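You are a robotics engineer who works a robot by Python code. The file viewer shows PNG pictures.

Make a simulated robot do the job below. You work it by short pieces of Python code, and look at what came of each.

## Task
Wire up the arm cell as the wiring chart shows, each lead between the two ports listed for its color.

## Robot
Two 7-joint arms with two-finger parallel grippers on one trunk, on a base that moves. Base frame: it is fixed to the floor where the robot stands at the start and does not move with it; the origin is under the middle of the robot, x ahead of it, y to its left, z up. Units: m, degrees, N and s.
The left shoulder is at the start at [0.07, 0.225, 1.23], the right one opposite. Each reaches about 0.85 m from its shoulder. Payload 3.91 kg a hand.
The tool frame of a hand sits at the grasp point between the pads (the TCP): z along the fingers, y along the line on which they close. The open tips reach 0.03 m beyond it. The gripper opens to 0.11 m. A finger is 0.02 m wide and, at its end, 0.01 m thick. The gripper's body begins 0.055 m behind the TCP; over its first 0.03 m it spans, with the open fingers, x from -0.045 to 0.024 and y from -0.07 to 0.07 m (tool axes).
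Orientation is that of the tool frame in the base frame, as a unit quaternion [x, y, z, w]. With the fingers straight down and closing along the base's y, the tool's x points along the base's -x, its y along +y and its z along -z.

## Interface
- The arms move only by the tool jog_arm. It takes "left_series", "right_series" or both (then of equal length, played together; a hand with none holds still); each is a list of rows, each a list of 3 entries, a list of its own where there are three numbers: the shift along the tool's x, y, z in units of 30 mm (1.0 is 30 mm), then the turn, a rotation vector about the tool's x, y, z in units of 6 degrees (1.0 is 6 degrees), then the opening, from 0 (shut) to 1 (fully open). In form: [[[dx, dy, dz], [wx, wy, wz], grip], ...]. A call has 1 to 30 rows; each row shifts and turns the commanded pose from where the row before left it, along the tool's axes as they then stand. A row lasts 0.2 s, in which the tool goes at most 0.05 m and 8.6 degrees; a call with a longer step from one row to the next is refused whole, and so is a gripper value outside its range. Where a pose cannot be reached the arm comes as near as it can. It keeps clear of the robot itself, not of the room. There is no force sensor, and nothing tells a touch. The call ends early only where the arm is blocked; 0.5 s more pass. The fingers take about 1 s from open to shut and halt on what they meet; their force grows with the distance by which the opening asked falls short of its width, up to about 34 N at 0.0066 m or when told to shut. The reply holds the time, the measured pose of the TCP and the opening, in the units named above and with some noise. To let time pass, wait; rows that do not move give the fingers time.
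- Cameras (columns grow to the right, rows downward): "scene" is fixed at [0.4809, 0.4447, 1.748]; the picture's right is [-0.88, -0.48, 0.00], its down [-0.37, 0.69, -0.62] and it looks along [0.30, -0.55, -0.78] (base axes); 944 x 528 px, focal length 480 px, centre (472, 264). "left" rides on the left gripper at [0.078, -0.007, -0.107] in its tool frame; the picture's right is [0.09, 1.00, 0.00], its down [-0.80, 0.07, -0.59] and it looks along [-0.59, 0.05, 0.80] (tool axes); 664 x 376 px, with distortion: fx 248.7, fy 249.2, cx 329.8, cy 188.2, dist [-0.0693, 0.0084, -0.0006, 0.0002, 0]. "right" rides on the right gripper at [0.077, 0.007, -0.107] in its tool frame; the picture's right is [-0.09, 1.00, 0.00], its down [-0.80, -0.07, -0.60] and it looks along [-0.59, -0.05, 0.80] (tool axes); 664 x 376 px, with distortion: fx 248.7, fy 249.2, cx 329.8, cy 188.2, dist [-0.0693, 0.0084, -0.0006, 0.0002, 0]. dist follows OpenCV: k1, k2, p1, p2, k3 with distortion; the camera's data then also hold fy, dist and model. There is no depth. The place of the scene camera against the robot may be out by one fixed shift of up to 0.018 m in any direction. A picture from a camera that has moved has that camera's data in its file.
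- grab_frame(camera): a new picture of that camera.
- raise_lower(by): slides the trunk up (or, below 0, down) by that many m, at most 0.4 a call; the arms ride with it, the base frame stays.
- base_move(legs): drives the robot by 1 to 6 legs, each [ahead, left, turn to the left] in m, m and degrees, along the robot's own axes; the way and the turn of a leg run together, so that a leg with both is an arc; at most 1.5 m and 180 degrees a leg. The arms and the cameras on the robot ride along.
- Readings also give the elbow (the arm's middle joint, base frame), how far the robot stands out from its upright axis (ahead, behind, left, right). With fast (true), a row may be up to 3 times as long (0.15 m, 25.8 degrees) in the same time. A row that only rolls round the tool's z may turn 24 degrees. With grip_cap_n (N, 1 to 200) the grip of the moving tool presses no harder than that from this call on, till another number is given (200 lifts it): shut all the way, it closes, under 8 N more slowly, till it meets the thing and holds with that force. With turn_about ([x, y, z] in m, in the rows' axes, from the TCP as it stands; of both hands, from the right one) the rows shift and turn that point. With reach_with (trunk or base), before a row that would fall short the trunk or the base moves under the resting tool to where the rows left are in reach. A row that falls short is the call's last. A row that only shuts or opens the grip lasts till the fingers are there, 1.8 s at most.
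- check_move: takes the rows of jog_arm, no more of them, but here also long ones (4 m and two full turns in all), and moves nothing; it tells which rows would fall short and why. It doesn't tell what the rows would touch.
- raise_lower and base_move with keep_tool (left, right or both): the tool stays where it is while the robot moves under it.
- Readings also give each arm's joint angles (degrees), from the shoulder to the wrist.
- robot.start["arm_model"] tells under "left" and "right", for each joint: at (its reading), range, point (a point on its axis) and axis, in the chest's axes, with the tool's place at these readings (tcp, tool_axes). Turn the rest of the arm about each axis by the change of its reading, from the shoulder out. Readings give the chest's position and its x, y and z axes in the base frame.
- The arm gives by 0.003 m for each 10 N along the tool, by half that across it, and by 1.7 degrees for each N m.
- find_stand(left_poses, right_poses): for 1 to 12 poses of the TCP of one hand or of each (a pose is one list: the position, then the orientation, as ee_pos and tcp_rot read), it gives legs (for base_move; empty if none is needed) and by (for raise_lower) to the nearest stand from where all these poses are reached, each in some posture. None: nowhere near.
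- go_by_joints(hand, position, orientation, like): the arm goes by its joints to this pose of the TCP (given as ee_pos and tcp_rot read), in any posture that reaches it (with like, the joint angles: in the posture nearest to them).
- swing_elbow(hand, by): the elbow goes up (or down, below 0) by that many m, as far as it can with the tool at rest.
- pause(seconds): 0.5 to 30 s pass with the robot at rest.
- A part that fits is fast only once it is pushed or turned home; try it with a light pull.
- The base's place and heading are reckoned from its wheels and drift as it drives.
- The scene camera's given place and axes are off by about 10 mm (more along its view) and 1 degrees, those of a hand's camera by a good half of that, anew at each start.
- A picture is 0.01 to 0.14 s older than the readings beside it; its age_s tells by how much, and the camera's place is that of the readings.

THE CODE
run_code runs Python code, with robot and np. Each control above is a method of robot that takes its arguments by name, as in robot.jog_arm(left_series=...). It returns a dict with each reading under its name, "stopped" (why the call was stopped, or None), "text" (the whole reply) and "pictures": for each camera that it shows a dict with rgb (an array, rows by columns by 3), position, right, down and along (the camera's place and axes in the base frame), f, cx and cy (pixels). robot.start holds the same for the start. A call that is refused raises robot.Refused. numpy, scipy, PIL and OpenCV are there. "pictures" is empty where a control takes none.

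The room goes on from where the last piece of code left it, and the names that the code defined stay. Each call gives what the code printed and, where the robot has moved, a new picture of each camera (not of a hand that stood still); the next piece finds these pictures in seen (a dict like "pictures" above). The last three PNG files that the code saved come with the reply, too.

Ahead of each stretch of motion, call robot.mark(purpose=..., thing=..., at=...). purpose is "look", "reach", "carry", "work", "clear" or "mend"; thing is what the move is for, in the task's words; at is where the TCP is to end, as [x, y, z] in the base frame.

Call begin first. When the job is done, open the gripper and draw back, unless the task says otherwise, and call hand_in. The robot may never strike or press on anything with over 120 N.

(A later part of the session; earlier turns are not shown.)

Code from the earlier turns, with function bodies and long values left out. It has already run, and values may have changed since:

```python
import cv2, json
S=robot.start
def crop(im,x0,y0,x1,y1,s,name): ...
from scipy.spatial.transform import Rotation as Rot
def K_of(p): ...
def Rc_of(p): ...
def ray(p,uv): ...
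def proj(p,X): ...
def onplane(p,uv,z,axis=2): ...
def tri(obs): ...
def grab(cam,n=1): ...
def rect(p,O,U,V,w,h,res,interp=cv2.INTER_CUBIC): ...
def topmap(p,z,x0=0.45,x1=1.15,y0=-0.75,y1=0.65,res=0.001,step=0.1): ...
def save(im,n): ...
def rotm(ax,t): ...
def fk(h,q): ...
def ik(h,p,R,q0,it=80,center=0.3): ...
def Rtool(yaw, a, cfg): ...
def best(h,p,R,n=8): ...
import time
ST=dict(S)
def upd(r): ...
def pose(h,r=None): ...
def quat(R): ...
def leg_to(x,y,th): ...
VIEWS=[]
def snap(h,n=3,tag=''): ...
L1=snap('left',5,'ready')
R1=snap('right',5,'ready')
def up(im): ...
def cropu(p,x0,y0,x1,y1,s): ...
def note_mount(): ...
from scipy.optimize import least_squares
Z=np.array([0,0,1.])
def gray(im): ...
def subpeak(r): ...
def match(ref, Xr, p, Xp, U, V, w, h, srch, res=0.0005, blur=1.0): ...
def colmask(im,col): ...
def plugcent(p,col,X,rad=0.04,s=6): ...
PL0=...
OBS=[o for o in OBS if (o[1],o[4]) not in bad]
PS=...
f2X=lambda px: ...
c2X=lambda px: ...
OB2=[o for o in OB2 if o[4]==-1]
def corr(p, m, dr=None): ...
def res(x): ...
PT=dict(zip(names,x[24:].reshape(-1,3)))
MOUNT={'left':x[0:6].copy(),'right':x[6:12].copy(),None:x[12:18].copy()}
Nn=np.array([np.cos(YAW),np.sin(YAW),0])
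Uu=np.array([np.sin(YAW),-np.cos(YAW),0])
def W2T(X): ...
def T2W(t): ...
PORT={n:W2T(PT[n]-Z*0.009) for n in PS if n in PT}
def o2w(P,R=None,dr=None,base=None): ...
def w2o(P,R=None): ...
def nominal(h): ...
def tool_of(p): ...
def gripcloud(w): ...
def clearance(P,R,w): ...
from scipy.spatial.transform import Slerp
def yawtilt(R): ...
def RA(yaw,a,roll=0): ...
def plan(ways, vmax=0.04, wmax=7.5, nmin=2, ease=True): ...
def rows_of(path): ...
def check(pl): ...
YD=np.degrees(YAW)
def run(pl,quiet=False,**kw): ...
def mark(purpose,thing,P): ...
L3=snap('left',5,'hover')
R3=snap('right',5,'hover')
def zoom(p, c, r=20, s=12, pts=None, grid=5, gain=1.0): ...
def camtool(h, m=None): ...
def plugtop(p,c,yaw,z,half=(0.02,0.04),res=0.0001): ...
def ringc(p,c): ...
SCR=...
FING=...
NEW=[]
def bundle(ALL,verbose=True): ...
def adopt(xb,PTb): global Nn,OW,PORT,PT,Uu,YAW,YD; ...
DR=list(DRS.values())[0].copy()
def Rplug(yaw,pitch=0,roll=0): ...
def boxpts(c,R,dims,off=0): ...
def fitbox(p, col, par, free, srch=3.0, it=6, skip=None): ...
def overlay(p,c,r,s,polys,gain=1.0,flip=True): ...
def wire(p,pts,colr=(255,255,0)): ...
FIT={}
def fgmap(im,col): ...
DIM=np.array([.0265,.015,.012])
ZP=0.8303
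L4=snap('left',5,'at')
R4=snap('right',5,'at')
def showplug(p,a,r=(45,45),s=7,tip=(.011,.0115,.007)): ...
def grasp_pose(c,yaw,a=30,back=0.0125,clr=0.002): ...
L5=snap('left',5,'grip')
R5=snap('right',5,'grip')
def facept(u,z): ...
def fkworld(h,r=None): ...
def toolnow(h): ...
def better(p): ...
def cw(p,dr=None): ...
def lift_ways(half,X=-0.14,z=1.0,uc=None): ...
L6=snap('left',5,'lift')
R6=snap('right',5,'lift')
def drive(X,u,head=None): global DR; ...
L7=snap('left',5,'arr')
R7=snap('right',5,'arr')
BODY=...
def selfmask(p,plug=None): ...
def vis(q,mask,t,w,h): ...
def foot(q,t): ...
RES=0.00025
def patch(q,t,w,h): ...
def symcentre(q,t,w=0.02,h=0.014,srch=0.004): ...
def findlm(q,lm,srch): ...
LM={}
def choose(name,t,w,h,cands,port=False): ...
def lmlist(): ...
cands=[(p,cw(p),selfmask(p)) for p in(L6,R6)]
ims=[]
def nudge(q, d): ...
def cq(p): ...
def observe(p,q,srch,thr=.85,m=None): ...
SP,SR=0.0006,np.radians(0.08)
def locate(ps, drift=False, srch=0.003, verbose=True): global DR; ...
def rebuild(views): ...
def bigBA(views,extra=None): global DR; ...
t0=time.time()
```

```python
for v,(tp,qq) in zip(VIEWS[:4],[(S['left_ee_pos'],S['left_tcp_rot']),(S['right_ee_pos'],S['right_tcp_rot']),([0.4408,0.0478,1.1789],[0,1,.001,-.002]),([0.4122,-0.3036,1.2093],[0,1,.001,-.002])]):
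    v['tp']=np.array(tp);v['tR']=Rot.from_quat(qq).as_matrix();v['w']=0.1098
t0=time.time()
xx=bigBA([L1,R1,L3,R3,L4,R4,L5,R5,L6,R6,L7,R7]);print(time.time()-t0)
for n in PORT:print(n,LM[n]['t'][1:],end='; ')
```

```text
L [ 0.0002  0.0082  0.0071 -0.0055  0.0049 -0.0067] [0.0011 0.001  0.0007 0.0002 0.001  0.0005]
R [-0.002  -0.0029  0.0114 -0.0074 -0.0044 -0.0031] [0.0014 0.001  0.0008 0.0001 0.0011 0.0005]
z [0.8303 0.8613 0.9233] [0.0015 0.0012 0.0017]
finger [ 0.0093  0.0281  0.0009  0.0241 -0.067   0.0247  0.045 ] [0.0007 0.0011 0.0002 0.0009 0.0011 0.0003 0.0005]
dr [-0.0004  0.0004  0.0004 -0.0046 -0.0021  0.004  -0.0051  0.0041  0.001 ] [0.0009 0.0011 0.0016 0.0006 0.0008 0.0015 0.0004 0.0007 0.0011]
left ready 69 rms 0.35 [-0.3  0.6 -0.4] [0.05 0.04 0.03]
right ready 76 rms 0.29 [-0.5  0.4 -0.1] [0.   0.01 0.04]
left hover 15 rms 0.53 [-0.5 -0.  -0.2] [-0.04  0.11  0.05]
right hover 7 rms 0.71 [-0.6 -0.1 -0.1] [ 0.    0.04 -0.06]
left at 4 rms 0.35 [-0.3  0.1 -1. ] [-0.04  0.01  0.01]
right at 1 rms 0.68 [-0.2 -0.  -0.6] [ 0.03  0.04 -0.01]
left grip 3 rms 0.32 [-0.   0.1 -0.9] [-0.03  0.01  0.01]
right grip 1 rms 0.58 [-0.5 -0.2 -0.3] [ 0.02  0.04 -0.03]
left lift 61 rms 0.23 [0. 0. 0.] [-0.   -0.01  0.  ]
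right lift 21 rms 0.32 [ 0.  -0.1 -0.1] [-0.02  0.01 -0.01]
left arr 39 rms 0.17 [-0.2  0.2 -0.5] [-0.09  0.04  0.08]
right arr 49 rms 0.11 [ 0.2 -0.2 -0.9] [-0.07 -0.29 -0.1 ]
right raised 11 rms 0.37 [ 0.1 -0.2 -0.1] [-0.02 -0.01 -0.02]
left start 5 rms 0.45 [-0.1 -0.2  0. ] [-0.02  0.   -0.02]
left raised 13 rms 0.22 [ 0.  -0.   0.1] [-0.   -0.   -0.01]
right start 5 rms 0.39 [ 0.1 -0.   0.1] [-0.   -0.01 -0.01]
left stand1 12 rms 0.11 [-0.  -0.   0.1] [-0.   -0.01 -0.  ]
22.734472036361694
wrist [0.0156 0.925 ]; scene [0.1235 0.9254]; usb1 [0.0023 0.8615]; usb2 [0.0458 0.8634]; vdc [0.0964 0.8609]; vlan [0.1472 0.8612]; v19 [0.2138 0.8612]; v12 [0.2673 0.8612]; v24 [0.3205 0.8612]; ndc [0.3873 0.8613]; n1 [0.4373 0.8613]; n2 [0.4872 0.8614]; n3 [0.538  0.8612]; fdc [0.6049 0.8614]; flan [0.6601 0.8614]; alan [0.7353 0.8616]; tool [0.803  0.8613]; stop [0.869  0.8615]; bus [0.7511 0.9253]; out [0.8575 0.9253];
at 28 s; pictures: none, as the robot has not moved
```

```python
class Sol: pass
def gn(res,x0,it=4,c=2.5,eps=1e-6,**kw):
    x=x0.copy()
    for k in range(it):
        r=res(x)
        if k in(0,2):J=np.array([(res(x+eps*np.eye(1,len(x),i)[0])-r)/eps for i in range(len(x))]).T
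        for j in range(6):
            rl=r if j==0 else r+J@dx
            w=1/(1+(rl/c)**2)**.5 if (k or j) else np.ones(len(r))
            dx=-np.linalg.solve((J.T*w)@J,(J.T*w)@r)
        x=x+dx
    s=Sol();s.x=x;s.fun=res(x);s.jac=J*np.sqrt(w)[:,None];return s
_ls=least_squares
def bigBA2(*a,**k):
    global least_squares
    least_squares=lambda res,x0,**kw:gn(res,x0)
    try: return bigBA(*a,**k)
    finally: least_squares=_ls
def symcentre(q,t,w=0.02,h=0.014,srch=0.002):
    for k in range(2):
        I=patch(q,t,w+2*srch,h+2*srch).mean(2);I=cv2.GaussianBlur(I,(0,0),1.5)-cv2.GaussianBlur(I,(0,0),14);n=int(round(srch/RES))
        x,y,mx=subpeak(cv2.matchTemplate(I,I[n:-n,n:-n][::-1,::-1].copy(),cv2.TM_CCOEFF_NORMED))
        t=t+np.array([0,(x-n)*RES/2,-(y-n)*RES/2])
    return t,mx
PORT['usb1'][1]=-0.0032;PORT['usb2'][1]=0.0466
for n in PORT: PORT[n][2]=0.8613 if PORT[n][2]<.9 else 0.9253
rebuild([L6,R6,L7,R7])
t0=time.time();xx=bigBA2([L1,R1,L3,R3,L4,R4,L5,R5,L6,R6,L7,R7]);print(time.time()-t0)
for n in PORT:print(n,LM[n]['t'][1:],end='; ')
def showports():
    T=[]
    for n in PORT:
        im=LM[n]['img'];im=np.clip((im-im.min())/(im.max()-im.min())*255,0,255).astype(np.uint8);im=cv2.resize(im,None,fx=3,fy=3,interpolation=cv2.INTER_CUBIC)
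        cv2.putText(im,n,(2,12),0,.5,(255,255,0));H_,W_=im.shape[:2]
        for i in range(-10,11,2):cv2.circle(im,(W_//2+12*i,H_//2),1,(255,0,0),-1);cv2.circle(im,(W_//2,H_//2+12*i),1,(255,0,0),-1)
        T.append(im)
    return np.vstack([np.hstack(T[i:i+5]) for i in range(0,20,5)])
save(showports(),'a.png')
```

```text
L [ 0.0007  0.0069  0.0072 -0.0052  0.0039 -0.006 ] [0.0009 0.0009 0.0007 0.0002 0.001  0.0004]
R [-0.0026 -0.0031  0.0107 -0.0073 -0.005  -0.0024] [0.0011 0.0009 0.0007 0.0001 0.001  0.0004]
z [0.8288 0.8614 0.9253] [0.0014 0.0011 0.001 ]
finger [ 0.0098  0.0289  0.0009  0.0249 -0.0661  0.0246  0.0448] [0.0007 0.001  0.0001 0.0008 0.001  0.0003 0.0005]
dr [-0.0008 -0.0012  0.0027 -0.0037 -0.0025  0.004  -0.005   0.0038  0.0018] [0.0008 0.001  0.0014 0.0006 0.0007 0.0013 0.0003 0.0006 0.001 ]
left ready 74 rms 0.06 [-0.  -0.1  0.1] [0.06 0.01 0.06]
right ready 79 rms 0.09 [ 0.   0.5 -0.4] [ 0.04  0.03 -0.  ]
left hover 15 rms 0.16 [-0.4 -0.1  0.4] [-0.04 -0.01  0.05]
right hover 7 rms 0.20 [ 0.2 -0.2 -0.4] [ 0.05 -0.05 -0.01]
left at 4 rms 0.06 [-0.1 -0.5  0.3] [-0.01 -0.01  0.  ]
right at 1 rms 0.05 [-0.1  0.2 -0.6] [0.02 0.02 0.  ]
left grip 3 rms 0.05 [ 0.2 -0.4  0.4] [-0.02 -0.04 -0.  ]
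right grip 1 rms 0.04 [-0.4 -0.3 -0.2] [ 0.    0.01 -0.02]
left lift 61 rms 0.06 [0.8 0.7 0.8] [-0.01 -0.06 -0.01]
right lift 21 rms 0.06 [ 0.1  0.2 -0.1] [-0.05 -0.04  0.02]
left arr 39 rms 0.06 [-0.3  0.2 -0.3] [-0.   -0.05  0.01]
right arr 49 rms 0.04 [ 0.3 -0.2  0.4] [-0.01 -0.06 -0.04]
right raised 11 rms 0.20 [-0.  -0.4 -0.1] [-0.06  0.01 -0.04]
left start 5 rms 0.13 [-0.1 -0.2 -0.1] [-0.04  0.01 -0.04]
left raised 13 rms 0.18 [0.  0.2 0.1] [ 0.02 -0.02  0.  ]
right start 5 rms 0.21 [ 0.1 -0.   0. ] [-0.01 -0.03  0.  ]
left stand1 12 rms 0.02 [-0.2  0.4 -0.3] [0.03 0.03 0.05]
9.681402921676636
wrist [0.0176 0.9253]; scene [0.1246 0.9253]; usb1 [-0.0021  0.8613]; usb2 [0.0478 0.8614]; vdc [0.0977 0.8614]; vlan [0.1478 0.8614]; v19 [0.2143 0.8614]; v12 [0.2677 0.8614]; v24 [0.3209 0.8614]; ndc [0.3877 0.8614]; n1 [0.4375 0.8614]; n2 [0.4873 0.8613]; n3 [0.5374 0.8614]; fdc [0.6048 0.8614]; flan [0.6597 0.8614]; alan [0.7354 0.8613]; tool [0.802  0.8614]; stop [0.8686 0.8614]; bus [0.7502 0.9252]; out [0.856  0.9252];
at 28 s; pictures: a.png
```

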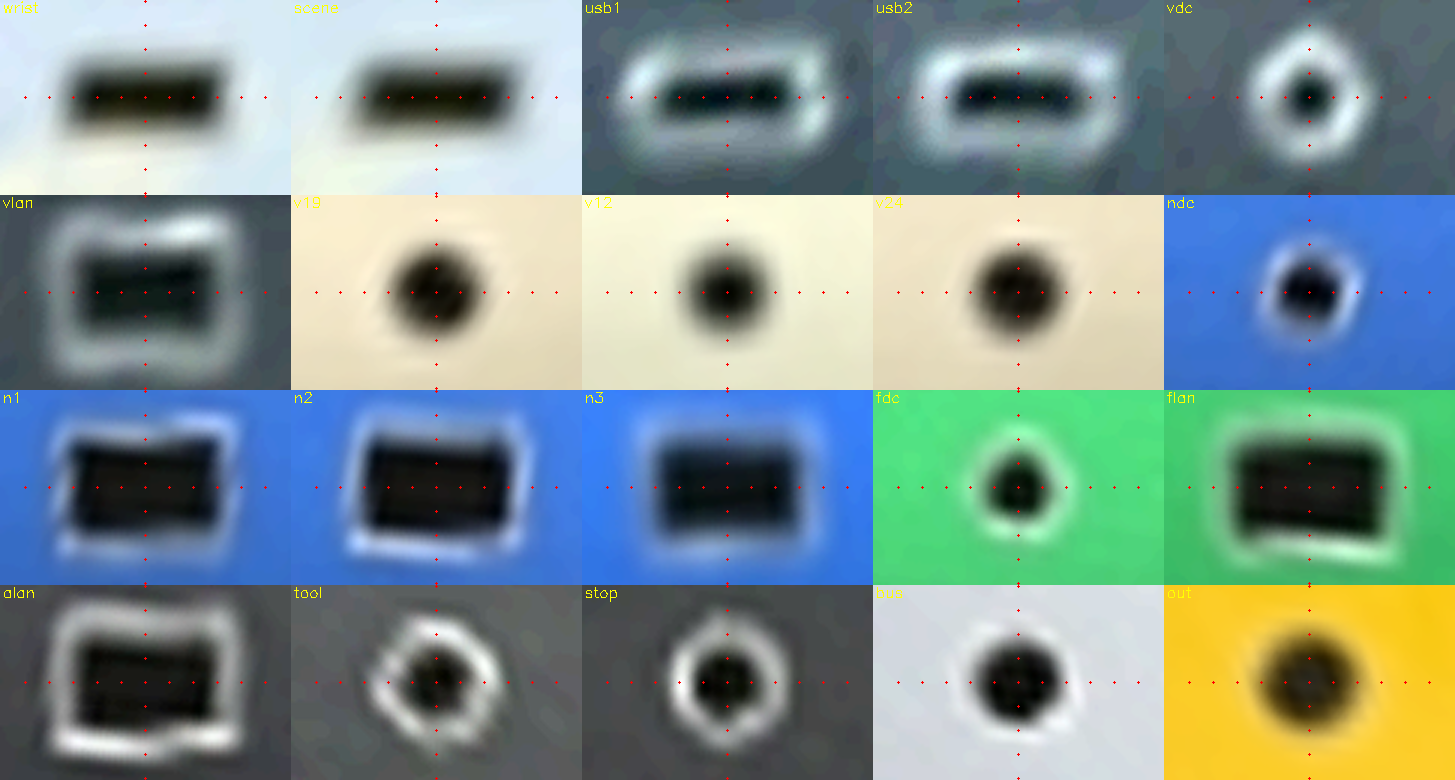

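```python
ZP=0.8288;ZT=ZP-0.006
def plug_edges(c,R,d,kind='box'):
    # d: L,W,H,tipL,tipW,tipH ; segments in the plug frame (x to the tip)
    L,W,H,l,w,hh=d;a,b,e=L/2,W/2,H/2
    E={'front':([a,-b*.55,e],[a,b*.55,e]),'rear':([-a,-b*.6,e],[-a,b*.6,e]),'botL':([-a,b*.55,-e],[-a,b*.8,-e]),'botR':([-a,-b*.8,-e],[-a,-b*.55,-e]),
       'sideL':([-a*.6,b,e],[a*.8,b,e]),'sideR':([-a*.6,-b,e],[a*.8,-b,e]),'vertL':([-a,b,-e*.7],[-a,b,e*.3]),'vertR':([-a,-b,-e*.7],[-a,-b,e*.3])}
    if kind=='box':
        E.update({'tip':([a+l,-w*.33,hh/2],[a+l,w*.33,hh/2]),'tipL':([a+l*.62,w/2,hh/2],[a+l*.85,w/2,hh/2]),'tipR':([a+l*.62,-w/2,hh/2],[a+l*.85,-w/2,hh/2])})
    return {k:c+np.array(v)@R.T for k,v in E.items()}
def edge_meas(q,seg,srch=2.0,ch=None):
    A,B=proj(q,seg);d=B-A;l=np.linalg.norm(d);n=np.array([d[1],-d[0]])/l
    o=np.arange(-srch-1,srch+1.001,.1);t=np.linspace(0,1,max(3,int(2*l)))
    xy=A+t[:,None,None]*d+o[None,:,None]*n
    v=cv2.remap(q['rgb'].astype(np.float32),xy[...,0].astype(np.float32),xy[...,1].astype(np.float32),cv2.INTER_CUBIC).mean(0)
    g=np.linalg.norm(v[10:]-v[:-10],axis=1);g=np.convolve(g,np.hanning(9)/4,'same');oo=o[5:-5]
    k=np.where(np.abs(oo)<=srch+1e-6)[0];b=k[g[k].argmax()]
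    if b in(k[0],k[-1]):return None
    off=oo[b]+.1*.5*(g[b-1]-g[b+1])/(g[b-1]-2*g[b]+g[b+1]-1e-9)
    return (A+B)/2+n*off,g[b],off
def edge_res(q,seg,pt):
    A,B=proj(q,seg);d=(B-A)/np.linalg.norm(B-A);return (pt-A)[0]*d[1]-(pt-A)[1]*d[0]
def fit_multi(items,d0,z0,freed=(0,1,2,3,4,5),freez=True,kind='box',minc=10):
    # items: list of (pictures, x,y,yaw)
    x=np.r_[d0,z0,np.concatenate([it[1] for it in items])];sc_=np.r_[[1e-3]*7,[1e-3,1e-3,1]*len(items)]
    free=list(freed)+([6] if freez else [])+list(range(7,len(x)))
    ed=lambda x,i:plug_edges(np.r_[x[7+3*i:9+3*i],x[6]],Rplug(x[9+3*i]),x[:6],kind)
    for sr in(2.5,1.8,1.3):
        M=[]
        for i,it in enumerate(items):
            E=ed(x,i)
            for q in it[0]:
                side=(q['position']-E['rear'].mean(0))@Rplug(x[9+3*i])[:,1]
                for k,seg in E.items():
                    if (k=='sideL' and side>x[1]/2)or(k=='sideR' and -side>x[1]/2):continue
                    m=edge_meas(q,seg,sr)
                    if m and m[1]>minc:M.append((i,q,k,m[0]))
        def res(z):
            y=x.copy();y[free]+=z*sc_[free];E=[ed(y,i) for i in range(len(items))]
            return np.r_[[edge_res(q,E[i][k],pt)/.2 for i,q,k,pt in M],z*.2]
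        so=least_squares(res,np.zeros(len(free)),loss='soft_l1');x[free]+=so.x*sc_[free]
    sd=np.zeros(len(x));sd[free]=np.sqrt(np.diag(np.linalg.inv(so.jac.T@so.jac)))*sc_[free]
    return x,sd,[(i,q['tag'],k,round(r*.2,2)) for (i,q,k,pt),r in zip(M,so.fun)]
D_LAN=np.array([.0265,.015,.012,.011,.0115,.007])
init=[]
for p,nm in((L3,'blueL'),(R3,'blueR')):
    a,e,n=fitbox(cq(p),'blue',np.r_[FIT[nm][:2],ZP,FIT[nm][3:6],DIM],[0,1,3]);init.append(a[[0,1,3]])
x_,sd,rs=fit_multi([([cq(L3),cq(L4)],init[0]),([cq(R3),cq(R4)],init[1])],D_LAN,ZP)
print(x_,sd*1000,rs,sep='\n')
def drawplug(q,c,R,d,r=(20,30),s=10,kind='box',extra=[],gain=1.3):
    E=plug_edges(c,R,d,kind);return overlay(q,proj(q,c+R[:,0]*.005),r,s,[(proj(q,sg),(255,255,0)) for sg in E.values()]+extra,gain=gain)
save(np.hstack([drawplug(cq(p),np.r_[x_[7+3*i:9+3*i],x_[6]],Rplug(x_[9+3*i]),x_[:6],(17,30)) for i,p in((0,L3),(0,L4),(1,R3),(1,R4))]),'a.png')
```

```text
[  0.0275   0.0154   0.0116   0.0114   0.0116   0.0074   0.8269   0.8221  -0.0877  97.006    0.8782  -0.5555 -82.9397]
[  0.2388   0.1237   0.157    0.5703   0.2521   0.8257   0.2088   0.1171   0.2581 424.8218   0.0719   0.2654 263.9908]
[(0, 'hover', 'front', np.float64(0.02)), (0, 'hover', 'rear', np.float64(0.43)), (0, 'hover', 'botL', np.float64(-0.25)), (0, 'hover', 'botR', np.float64(-0.29)), (0, 'hover', 'sideL', np.float64(0.73)), (0, 'hover', 'vertL', np.float64(0.41)), (0, 'hover', 'vertR', np.float64(0.36)), (0, 'hover', 'tip', np.float64(0.0)), (0, 'hover', 'tipL', np.float64(0.37)), (0, 'hover', 'tipR', np.float64(0.3)), (0, 'at', 'front', np.float64(-0.03)), (0, 'at', 'rear', np.float64(0.37)), (0, 'at', 'botL', np.float64(0.09)), (0, 'at', 'botR', np.float64(-0.13)), (0, 'at', 'sideL', np.float64(-0.15)), (0, 'at', 'vertL', np.float64(-0.44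)), (0, 'at', 'vertR', np.float64(-0.18)), (0, 'at', 'tip', np.float64(0.08)), (0, 'at', 'tipL', np.float64(-0.35)), (0, 'at', 'tipR', np.float64(-0.38)), (1, 'hover', 'front', np.float64(0.19)), (1, 'hover', 'rear', np.float64(-0.13)), (1, 'hover', 'botL', np.float64(0.08)), (1, 'hover', 'botR', np.float64(0.09)), (1, 'hover', 'sideL', np.float64(0.61)), (1, 'hover', 'sideR', np.float64(-0.11)), (1, 'hover', 'vertL', np.float64(-0.01)), (1, 'hover', 'vertR', np.float64(0.28)), (1, 'hover', 'tip', np.float64(0.03)), (1, 'hover', 'tipL', np.float64(0.46)), (1, 'hover', 'tipR', np.float64(0.67)), (1, 'at', 'front', np.float64(-0.54)), (1, 'at', 'rear', np.float64(-0.12)), (1, 'at', 'botL', np.float64(0.14)), (1, 'at', 'botR', np.float64(0.01)), (1, 'at', 'sideL', np.float64(-0.06)), (1, 'at', 'sideR', np.float64(-0.45)), (1, 'at', 'vertL', np.float64(-0.14)), (1, 'at', 'vertR', np.float64(0.1)), (1, 'at', 'tip', np.float64(-0.16)), (1, 'at', 'tipL', np.float64(-0.18)), (1, 'at', 'tipR', np.float64(-0.16))]
at 28 s; pictures: a.png
```

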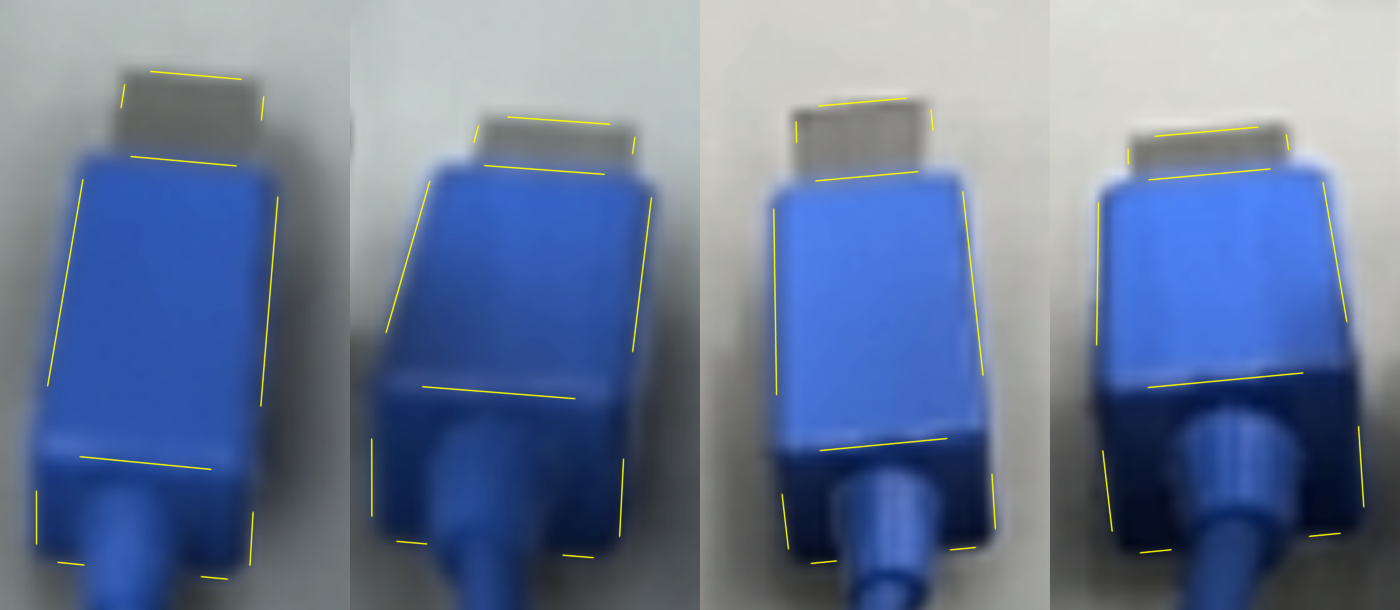

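```python
DIM=np.array([.0275,.015,.012])
EXTRA=[];T=[]
for nm,yaw,ps in(('greenL',YD+90,(L3,L6,L7,R7)),('purpleR',YD-90,(R1,R6)),('blueR',YD-90,(R1,R3,R4)),('blueL',YD+90,(L3,L4)),('yellowR',YD-90,(L3,L4))):
    ob=[]
    for p in ps:
        q=cq(p);a,e,n=fitbox(q,nm[:-1],np.r_[PT[nm][:2],ZP,yaw,0,0,DIM],[0,1],srch=4)
        ob.append((q,proj(q,a[:3])));print(nm,p['hand'],p['tag'],W2T(a[:3]),round(e,2),n)
        T.append(overlay(q,proj(q,a[:3]),(22,22),5,wire(q,boxpts(a[:3],Rplug(*a[3:6]),a[6:9]))))
        EXTRA.append([p,nm,proj(q,a[:3]),0.3,-3])
    X,e=tri(ob);print(' ->',W2T(X),e)
T+=[T[0]*0]*(-len(T)%7)
save(np.vstack([np.hstack(T[i:i+7]) for i in range(0,len(T),7)]),'a.png')
# plate and table at the foot of the boxes
save(np.vstack([rect(cq(p),T2W([0,u,0.875]),Uu,-Z,0.14,0.065,0.0001) for p,u in((R6,0.79),(L7,0.12))]),'b.png')
```

```text
greenL left hover [-0.1117  0.2815  0.8288] 0.96 50
greenL left lift [-0.1128  0.2793  0.8288] 1.08 84
greenL left arr [-0.1132  0.2775  0.8288] 1.02 75
greenL right arr [-0.1128  0.2799  0.8288] 1.09 105
 -> [-0.1119  0.2779  0.8271] [array([-0.2,  0.2]), array([-0.1, -0.2]), array([-0. ,  0.2]), array([ 0.1, -0.3])]
purpleR right ready [-0.1284  0.9889  0.8288] 0.45 47
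purpleR right lift [-0.1278  0.9906  0.8288] 0.54 95
 -> [-0.1266  0.9917  0.8272] [array([-0.2, -0.1]), array([0.2, 0.2])]
blueR right ready [-0.0964  0.893   0.8288] 0.41 46
blueR right hover [-0.0949  0.8928  0.8288] 0.47 100
blueR right at [-0.0951  0.8916  0.8288] 0.41 106
 -> [-0.0949  0.8943  0.8274] [array([ 0.1, -0.1]), array([-0.1,  0.2]), array([0.2, 0.3])]
blueL left hover [-0.0925  0.4258  0.8288] 0.43 109
blueL left at [-0.092   0.4272  0.8288] 0.66 107
 -> [-0.0924  0.4241  0.8267] [array([-0.3,  0. ]), array([ 0.3, -0. ])]
yellowR left hover [-0.1615  0.3487  0.8288] 0.71 65
yellowR left at [-0.1598  0.3507  0.8288] 0.63 38
 -> [-0.1622  0.3456  0.8266] [array([-0.4,  0.1]), array([ 0.5, -0. ])]
at 28 s; pictures: a.png, b.png
```

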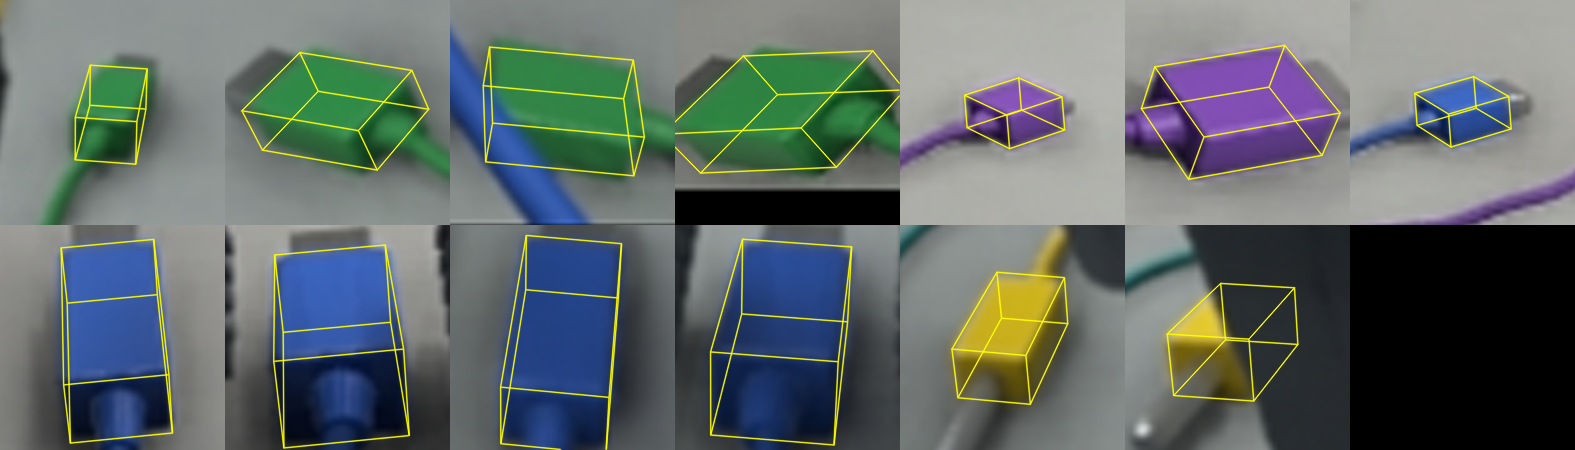

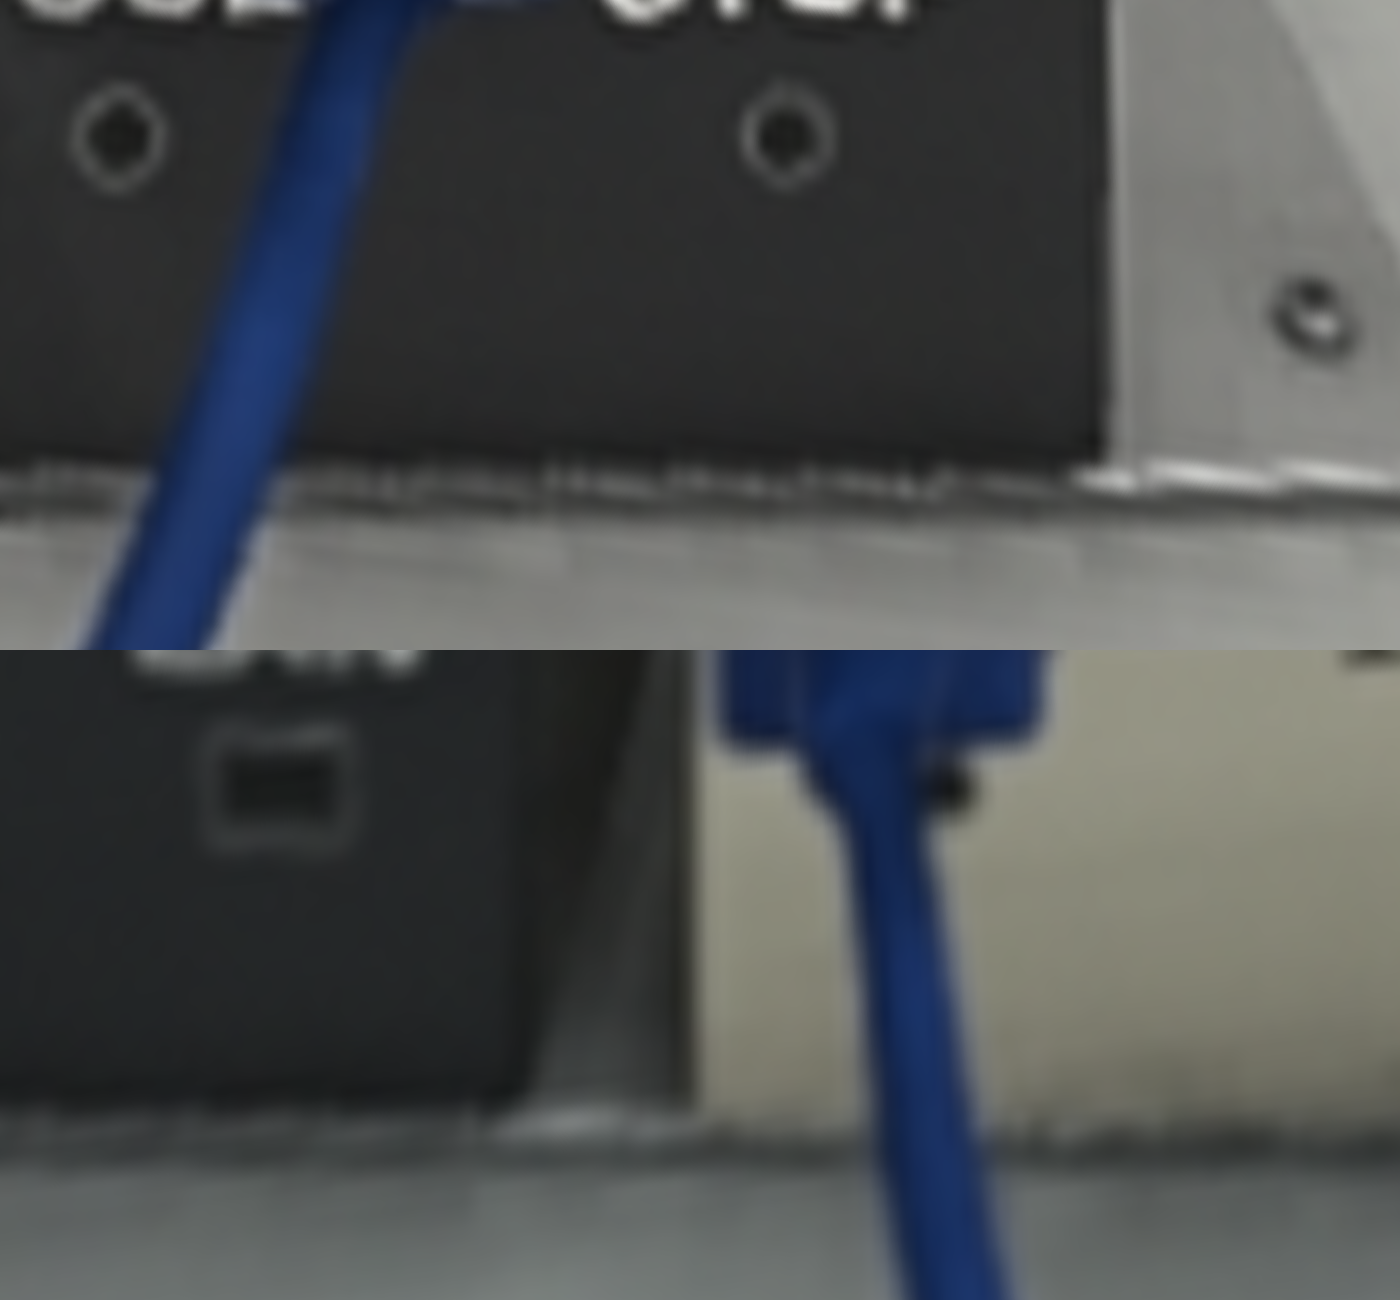

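```python
ZP=0.8273;ZT=0.8225
D_LAN=np.array([.0273,.0153,.0116,.0114,.0116,.0074])
RF=RA(0,30)      # tool axes in the level frame F (x: plug direction, z: up)
def camF(p):
    ct=camtool(p['hand']);q=dict(p);q['position']=RF@ct['position']
    for k in('right','down','along'):q[k]=RF@ct[k]
    return q
def toolw(p):
    # tool pose in the world that goes with the refined picture
    q=cq(p);ct=camtool(p['hand']);R=Rc_of(q)@Rc_of(ct).T;return q['position']-R@ct['position'],R
def seat_from_table(p,c,yaw):
    P,R=toolw(p);Fw=R@RF.T;Rp=Fw.T@Rplug(yaw)
    return np.r_[Fw.T@(c-P),np.degrees(np.arcsin(Rp[2,0]))]
def inhand(ps,d,prior,kind='box',sig=(3e-3,2e-4,5e-4,0.7),use=None,verbose=True):
    x=np.array(prior,float);x[1]=0;pr=x.copy();sig=np.array(sig);qs=[camF(p) for p in ps]
    W_={'rear':.6,'botL':.35,'botR':.35,'tip':.15,'front':.25,'tipL':.3,'tipR':.3}
    for sr in(3.0,2.0,1.3):
        E=plug_edges(x[:3],Rplug(0,x[3]),d,kind);M=[]
        for q in qs:
            for k,seg in E.items():
                if k in W_ and (use is None or k in use):
                    m=edge_meas(q,seg,sr)
                    if m and m[1]>8:M.append((q,k,m[0]))
        def res(z):
            y=pr+z*sig;E=plug_edges(y[:3],Rplug(0,y[3]),d,kind);return np.r_[[edge_res(q,E[k],pt)/W_[k] for q,k,pt in M],z]
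        so=least_squares(res,(x-pr)/sig,loss='soft_l1');x=pr+so.x*sig
    if verbose:print('seat mm',(x[:3]*1000).round(2),'pitch %.2f'%x[3],[(k,round(float(r*W_[k]),2)) for (q,k,pt),r in zip(M,so.fun)])
    return x
SEAT={}
T=[]
for h,pg,pn,i in(('left',L5,L7,0),('right',R5,R7,1)):
    s0=seat_from_table(pg,np.r_[x_[7+3*i:9+3*i],ZP],x_[9+3*i]);print(h,s0)
    s1=inhand([pg],D_LAN,s0);s2=inhand([pn],D_LAN,s0);SEAT[h]=s2
    for p,s in((pg,s1),(pn,s2)):T.append(drawplug(camF(p),s[:3],Rplug(0,s[3]),D_LAN,(17,26)))
save(np.hstack(T),'a.png')
def tip_world(P,R,s,d):
    Fw=R@RF.T;Rp=Fw@Rplug(0,s[3]);return P+Fw@s[:3]+Rp[:,0]*(d[0]/2+d[3]),Rp
def pose_for(port,gap,s,d,du=0,dz=0):
    # tool pose that puts the tip's end 'gap' before the port's face, plug level and square
    Rp=Rplug(YD);Fw=Rp@Rplug(0,s[3]).T
    tip=T2W(PORT[port]+[-gap,du,dz]);return tip-Rp[:,0]*(d[0]/2+d[3])-Fw@s[:3],Fw@RF
PL,RL=toolw(L7);PR,RR=toolw(R7);G,RG=pose_for('vlan',0.02,SEAT['left'],D_LAN);print(W2T(PL),W2T(PR),W2T(G),yawtilt(RG))
Wt=T2W([-0.10,0.475,0.93])
ways={'left':[(PL,RL,0),(G-Nn*0.03+Z*0.025+Uu*0.012,RG,0),(G,RG,0)],'right':[(PR,RR,0),(Wt+Z*0.015+Uu*0.015-Nn*0.01,RA(YD+12,30),0),(Wt,RA(YD+16,30),0)]}
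pl=plan(ways,vmax=0.03);r=check(pl)
```

```text
left [ 0.014   0.0005 -0.0267 -0.0888]
seat mm [ 13.98  -0.35 -26.68] pitch 0.12 [('front', -0.19), ('rear', 0.55), ('botL', 0.11), ('botR', -0.12), ('tip', 0.02), ('tipL', -0.03), ('tipR', -0.48)]
seat mm [ 14.09  -0.13 -26.77] pitch -0.02 [('front', 0.04), ('rear', 1.07), ('botL', -0.0), ('botR', -0.27), ('tip', -0.0), ('tipL', 0.12), ('tipR', -0.91)]
right [ 0.0159 -0.0001 -0.0271 -0.4752]
seat mm [ 15.57  -0.02 -27.03] pitch -0.38 [('front', -0.51), ('rear', -0.29), ('botL', 0.07), ('botR', 0.26), ('tip', 0.03), ('tipL', -0.47), ('tipR', 0.32)]
seat mm [ 15.5   -0.15 -27.04] pitch -0.02 [('front', -0.09), ('rear', 0.9), ('botL', -0.18), ('botR', 0.1), ('tip', 0.01), ('tipL', 0.02), ('tipR', -0.32)]
[-0.14    0.2217  1.001 ] [-0.1365  0.5624  0.999 ] [-0.0592  0.1476  0.8881] (np.float64(7.175749687081621), np.float64(30.019845693236483), np.float64(0.0))
left 7 rows; clearance boxes 0.0355 table 0.0347
right 7 rows; clearance boxes 0.0746 table 0.0765
every row is in reach
at 28 s; pictures: scene, a.png
```

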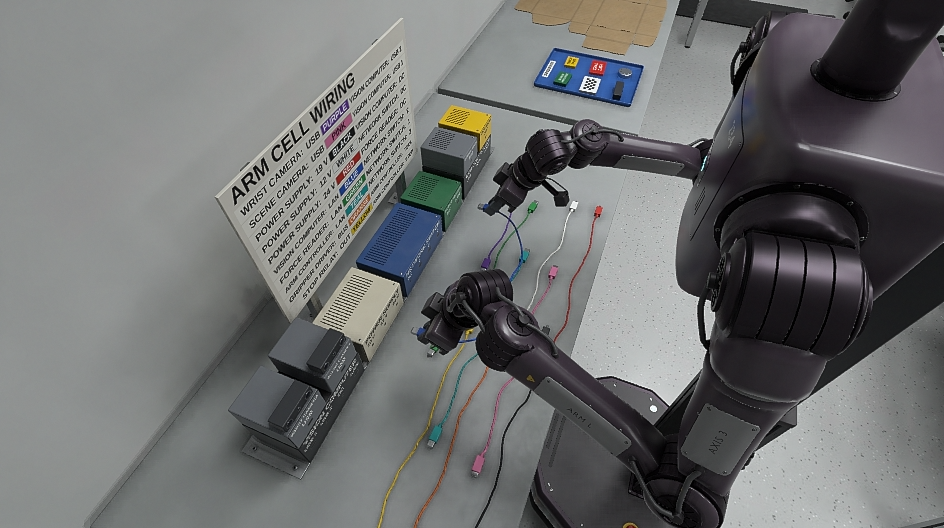

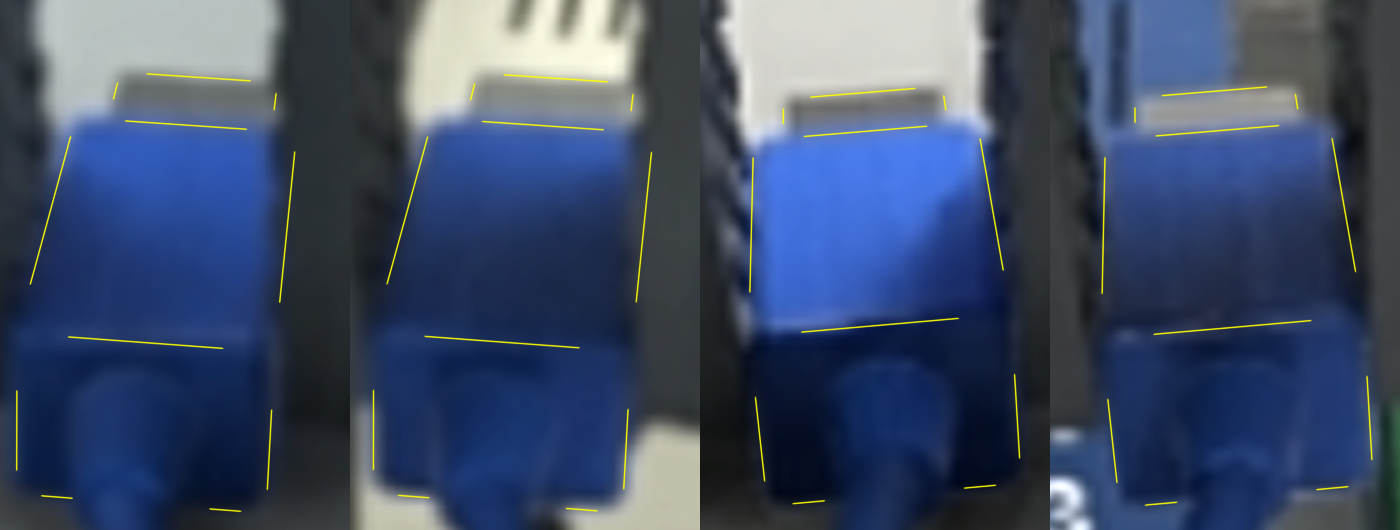

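```python
mark('carry','blue lead to VISION COMPUTER LAN',pose_for('vlan',-0.011,SEAT['left'],D_LAN)[0])
r=run(pl)
L8=snap('left',6,'pre');R8=snap('right',6,'wait')
locate([L8,R8])
def port_poly(q,port,w,h):
    return proj(q,T2W(PORT[port]+np.array([[0,-w/2,-h/2],[0,w/2,-h/2],[0,w/2,h/2],[0,-w/2,h/2],[0,-w/2,-h/2]])))
s=inhand([L8],D_LAN,SEAT['left']);P,R=toolw(L8);tip,Rp=tip_world(P,R,s,D_LAN);print('tip-port mm',(W2T(tip)-PORT['vlan'])*1000,yawtilt(R))
c=tip-Rp[:,0]*(D_LAN[0]/2+D_LAN[3])
q=cq(L8);A=drawplug(q,c,Rp,D_LAN,(30,36),10,extra=[(port_poly(q,'vlan',.0127,.0085),(255,0,0))],gain=1.6)
q=cq(R8);B=overlay(q,proj(q,tip),(22,22),16,wire(q,boxpts(c,Rp,D_LAN[3:],D_LAN[0]/2+D_LAN[3]/2)),gain=1.6)
save(A,'a.png');save(np.hstack([B,overlay(q,proj(q,tip),(22,22),16,[],gain=1.6)]),'b.png')
```

```text
left T [-0.0571  0.1496  0.8883] err mm [2.1 2.  0.1] ypr [ 7.46 30.16 -0.04] w 0.0147 q [3.5, 21.3, -10.7, 86.5, -22.7, -53.2, 38.5]
right T [-0.0996  0.4753  0.9301] err mm [0.4 0.3 0.1] ypr [23.29 29.9   0.13] w 0.0146 q [8.8, 18.6, -33.8, 96.8, -21.6, -63.0, 43.8]
loc left 11 rms px 0.12 nudge mm [-0.3  0.2 -0.4] deg [-0.   -0.   -0.06] DR 
loc right 33 rms px 0.07 nudge mm [-0.5 -0.7  0.9] deg [-0.03 -0.05 -0.03] DR 
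seat mm [ 14.46  -0.04 -26.65] pitch 2.78 [('front', 0.55), ('botL', 0.09), ('botR', -0.05), ('tip', -0.14), ('tipL', 0.02), ('tipR', -0.09)]
tip-port mm [-17.8319   1.6787   1.1405] (np.float64(7.3937713900865205), np.float64(30.159900776854826), np.float64(-0.041498657912931024))
at 30 s; pictures: scene, right, left, a.png, b.png
```

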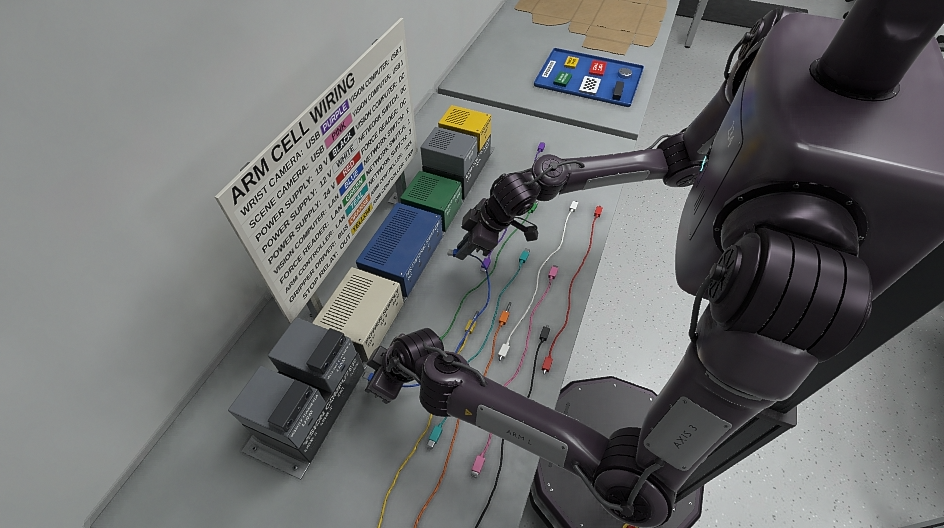

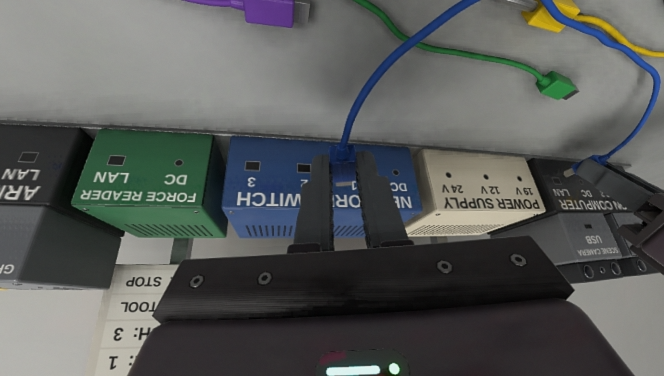

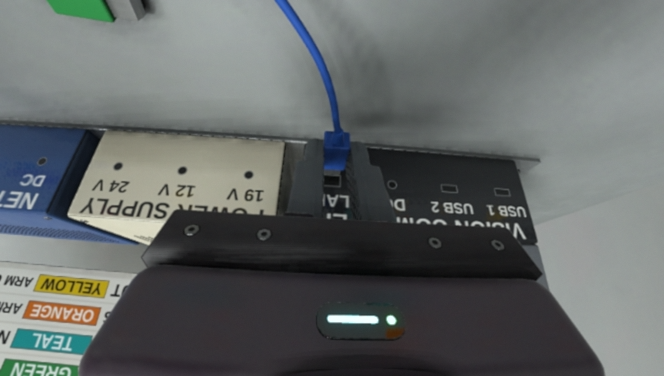

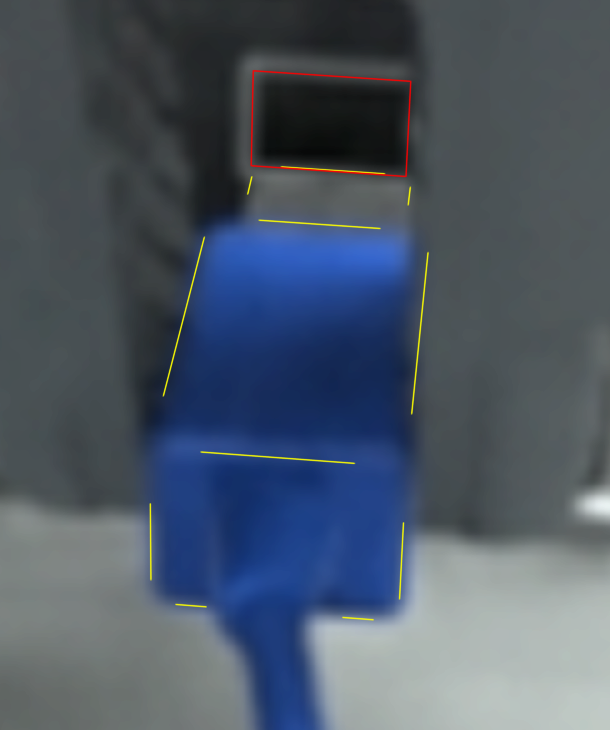

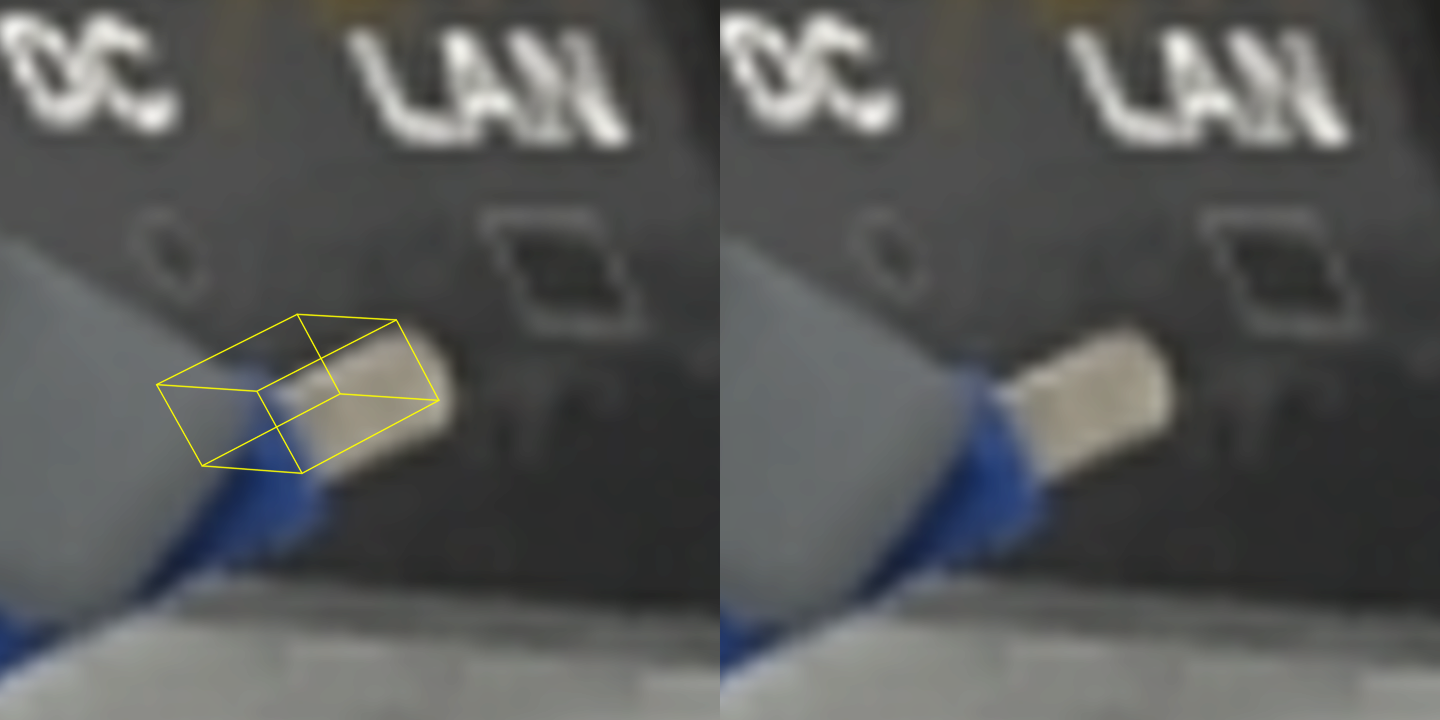

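```python
s=inhand([L8],D_LAN,SEAT['left'],use=('front','botL','botR'))
s=SEAT['left'];P,R=toolw(L8);tip,Rp=tip_world(P,R,s,D_LAN);print('tip-port mm',(W2T(tip)-PORT['vlan'])*1000)
c=tip-Rp[:,0]*(D_LAN[0]/2+D_LAN[3]);q=cq(R8)
def side_edges(tip,Rp,d,sg):
    L,W,H,l,w,hh=d;y=sg*w/2
    E={'front':([0,y,-hh*.3],[0,y,hh*.3]),'bot':([-l*.8,y,-hh/2],[-l*.2,y,-hh/2]),'top':([-l*.8,y,hh/2],[-l*.2,y,hh/2])}
    return {k:tip+np.array(v)@Rp.T for k,v in E.items()}
E=side_edges(tip,Rp,D_LAN,-1);M={k:edge_meas(q,sg,2.5) for k,sg in E.items()};print(M)
so=least_squares(lambda z:[edge_res(q,sg+Rp[:,0]*z[0]/1e3+Z*z[1]/1e3,M[k][0]) for k,sg in E.items()],[0,0]);print('side view says shift mm (along, up)',so.x,so.fun)
B=overlay(q,proj(q,tip),(16,16),20,[(proj(q,sg),(255,0,0)) for sg in E.values()],gain=1.6)
save(np.hstack([B]+[up(zoom(p,(336,160),(16,16),20,grid=0,gain=1.6)) for p in(L7,L8)])[:,:1980],'b.png')
```

```text
seat mm [ 13.96  -0.   -26.55] pitch 0.52 [('front', -0.17), ('botL', 0.16), ('botR', 0.05)]
tip-port mm [-18.164    1.7732  -0.2082]
{'front': (array([563.8261, 174.54  ]), np.float64(74.36721926998418), np.float64(-1.470353426186263)), 'bot': (array([568.1123, 168.8701]), np.float64(63.68063796460366), np.float64(-0.4473086785726943)), 'top': (array([570.9489, 174.8752]), np.float64(75.63660460697778), np.float64(0.4373888347000179))}
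side view says shift mm (along, up) [ 1.7755 -0.0018] [-0.     -0.4461  0.4386]
at 30 s; pictures: b.png
```

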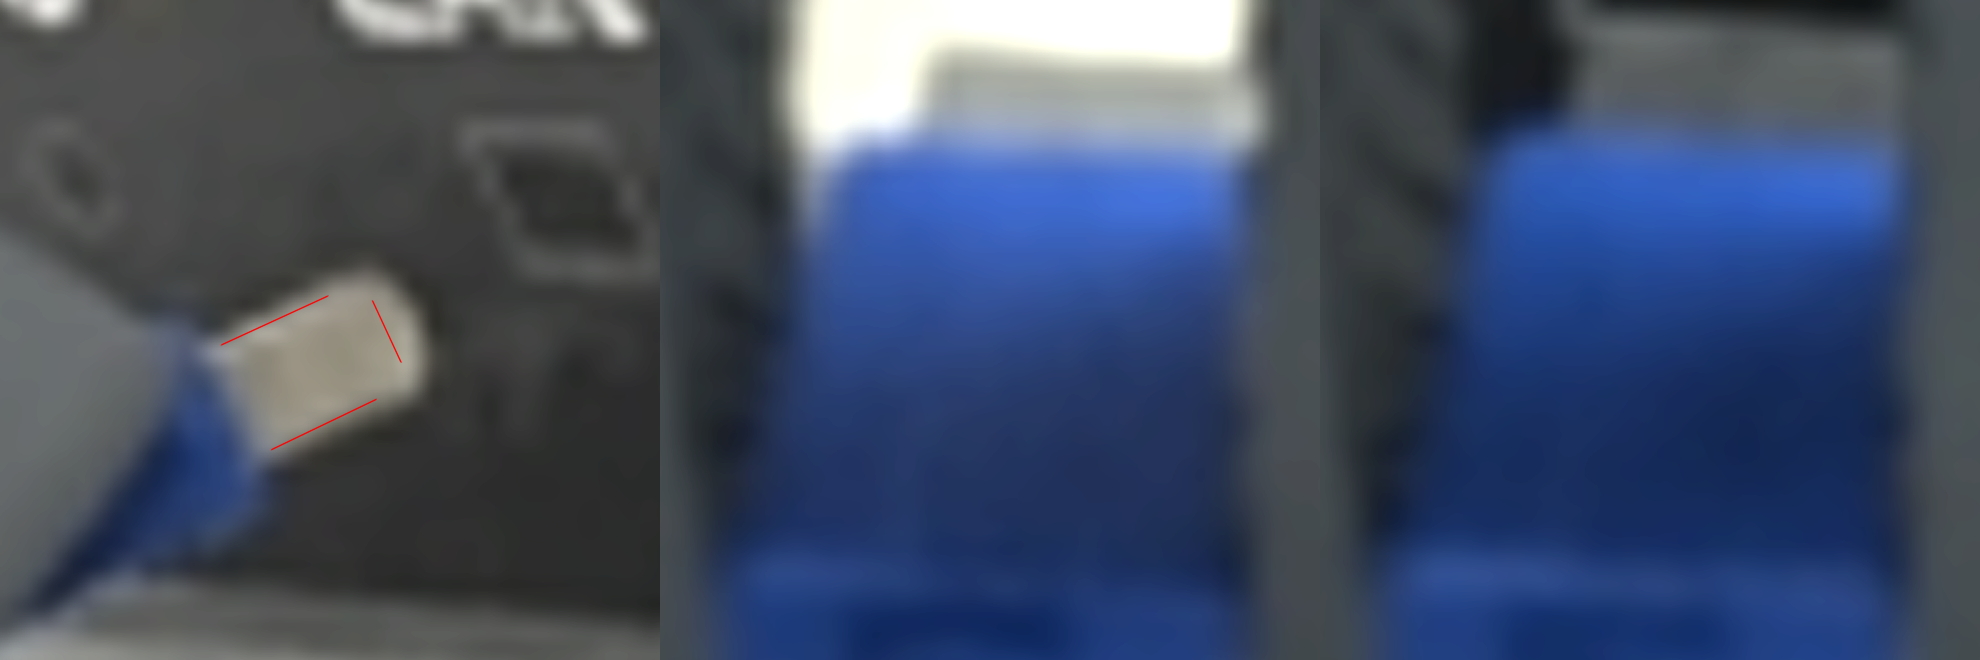

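```python
TIPX={'lan':0.0016}
def state(h,port,d,n=6,use=('front','botL','botR'),refit=False,tag='ins',verbose=True,kind='box'):
    p=snap(h,n,tag);locate([p],verbose=verbose)
    s=inhand([p],d,SEAT[h],use=use,verbose=verbose,kind=kind)
    if refit:SEAT[h]=s
    P,R=toolw(p);tip,Rp=tip_world(P,R,SEAT[h],d)
    print(h,port,'tip-port mm',((W2T(tip)-PORT[port])*1000).round(2),'yaw,tilt,roll',(np.array(yawtilt(R))-[YD,30,0]).round(2),'t',ST['clock'])
    return p,P,R,tip,Rp
def step(h,P,R,targets,ns,w=0,**kw):
    path=[(P,R,w)]
    for (G,RG),n in zip(targets,ns):
        A,RA_,_=path[-1];sl=Slerp([0,1],Rot.from_matrix([RA_,RG]))
        path+=[(A+(G-A)*k/n,sl(k/n).as_matrix(),w) for k in range(1,n+1)]
    r=upd(robot.jog_arm(**{h+'_series':rows_of(path)},**kw));note_mount()
    if r['stopped']:print('STOPPED',r['stopped'])
    return r
def view(p,port,tip,Rp,d,hole=(.0127,.0085),kind='box',gain=1.6):
    q=cq(p);return drawplug(q,tip-Rp[:,0]*(d[0]/2+d[3]),Rp,d,(30,34),9,kind=kind,extra=[(port_poly(q,port,*hole),(255,0,0))],gain=gain)
P,R=toolw(L8)
r=step('left',P,R,[pose_for('vlan',0.0056,SEAT['left'],D_LAN)],[3])
p,P,R,tip,Rp=state('left','vlan',D_LAN)
save(view(p,'vlan',tip,Rp,D_LAN),'a.png')
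```

```text
loc left 12 rms px 0.13 nudge mm [0.1 0.2 0.4] deg [ 0.06 -0.07 -0.04] DR 
seat mm [ 13.88   0.   -26.59] pitch 0.43 [('front', -0.14), ('botL', 0.07), ('botR', 0.11)]
left vlan tip-port mm [-6.62 -0.31  0.02] yaw,tilt,roll [-0.26  0.08 -0.05] t 30.9
at 31 s; pictures: scene, left, a.png
```

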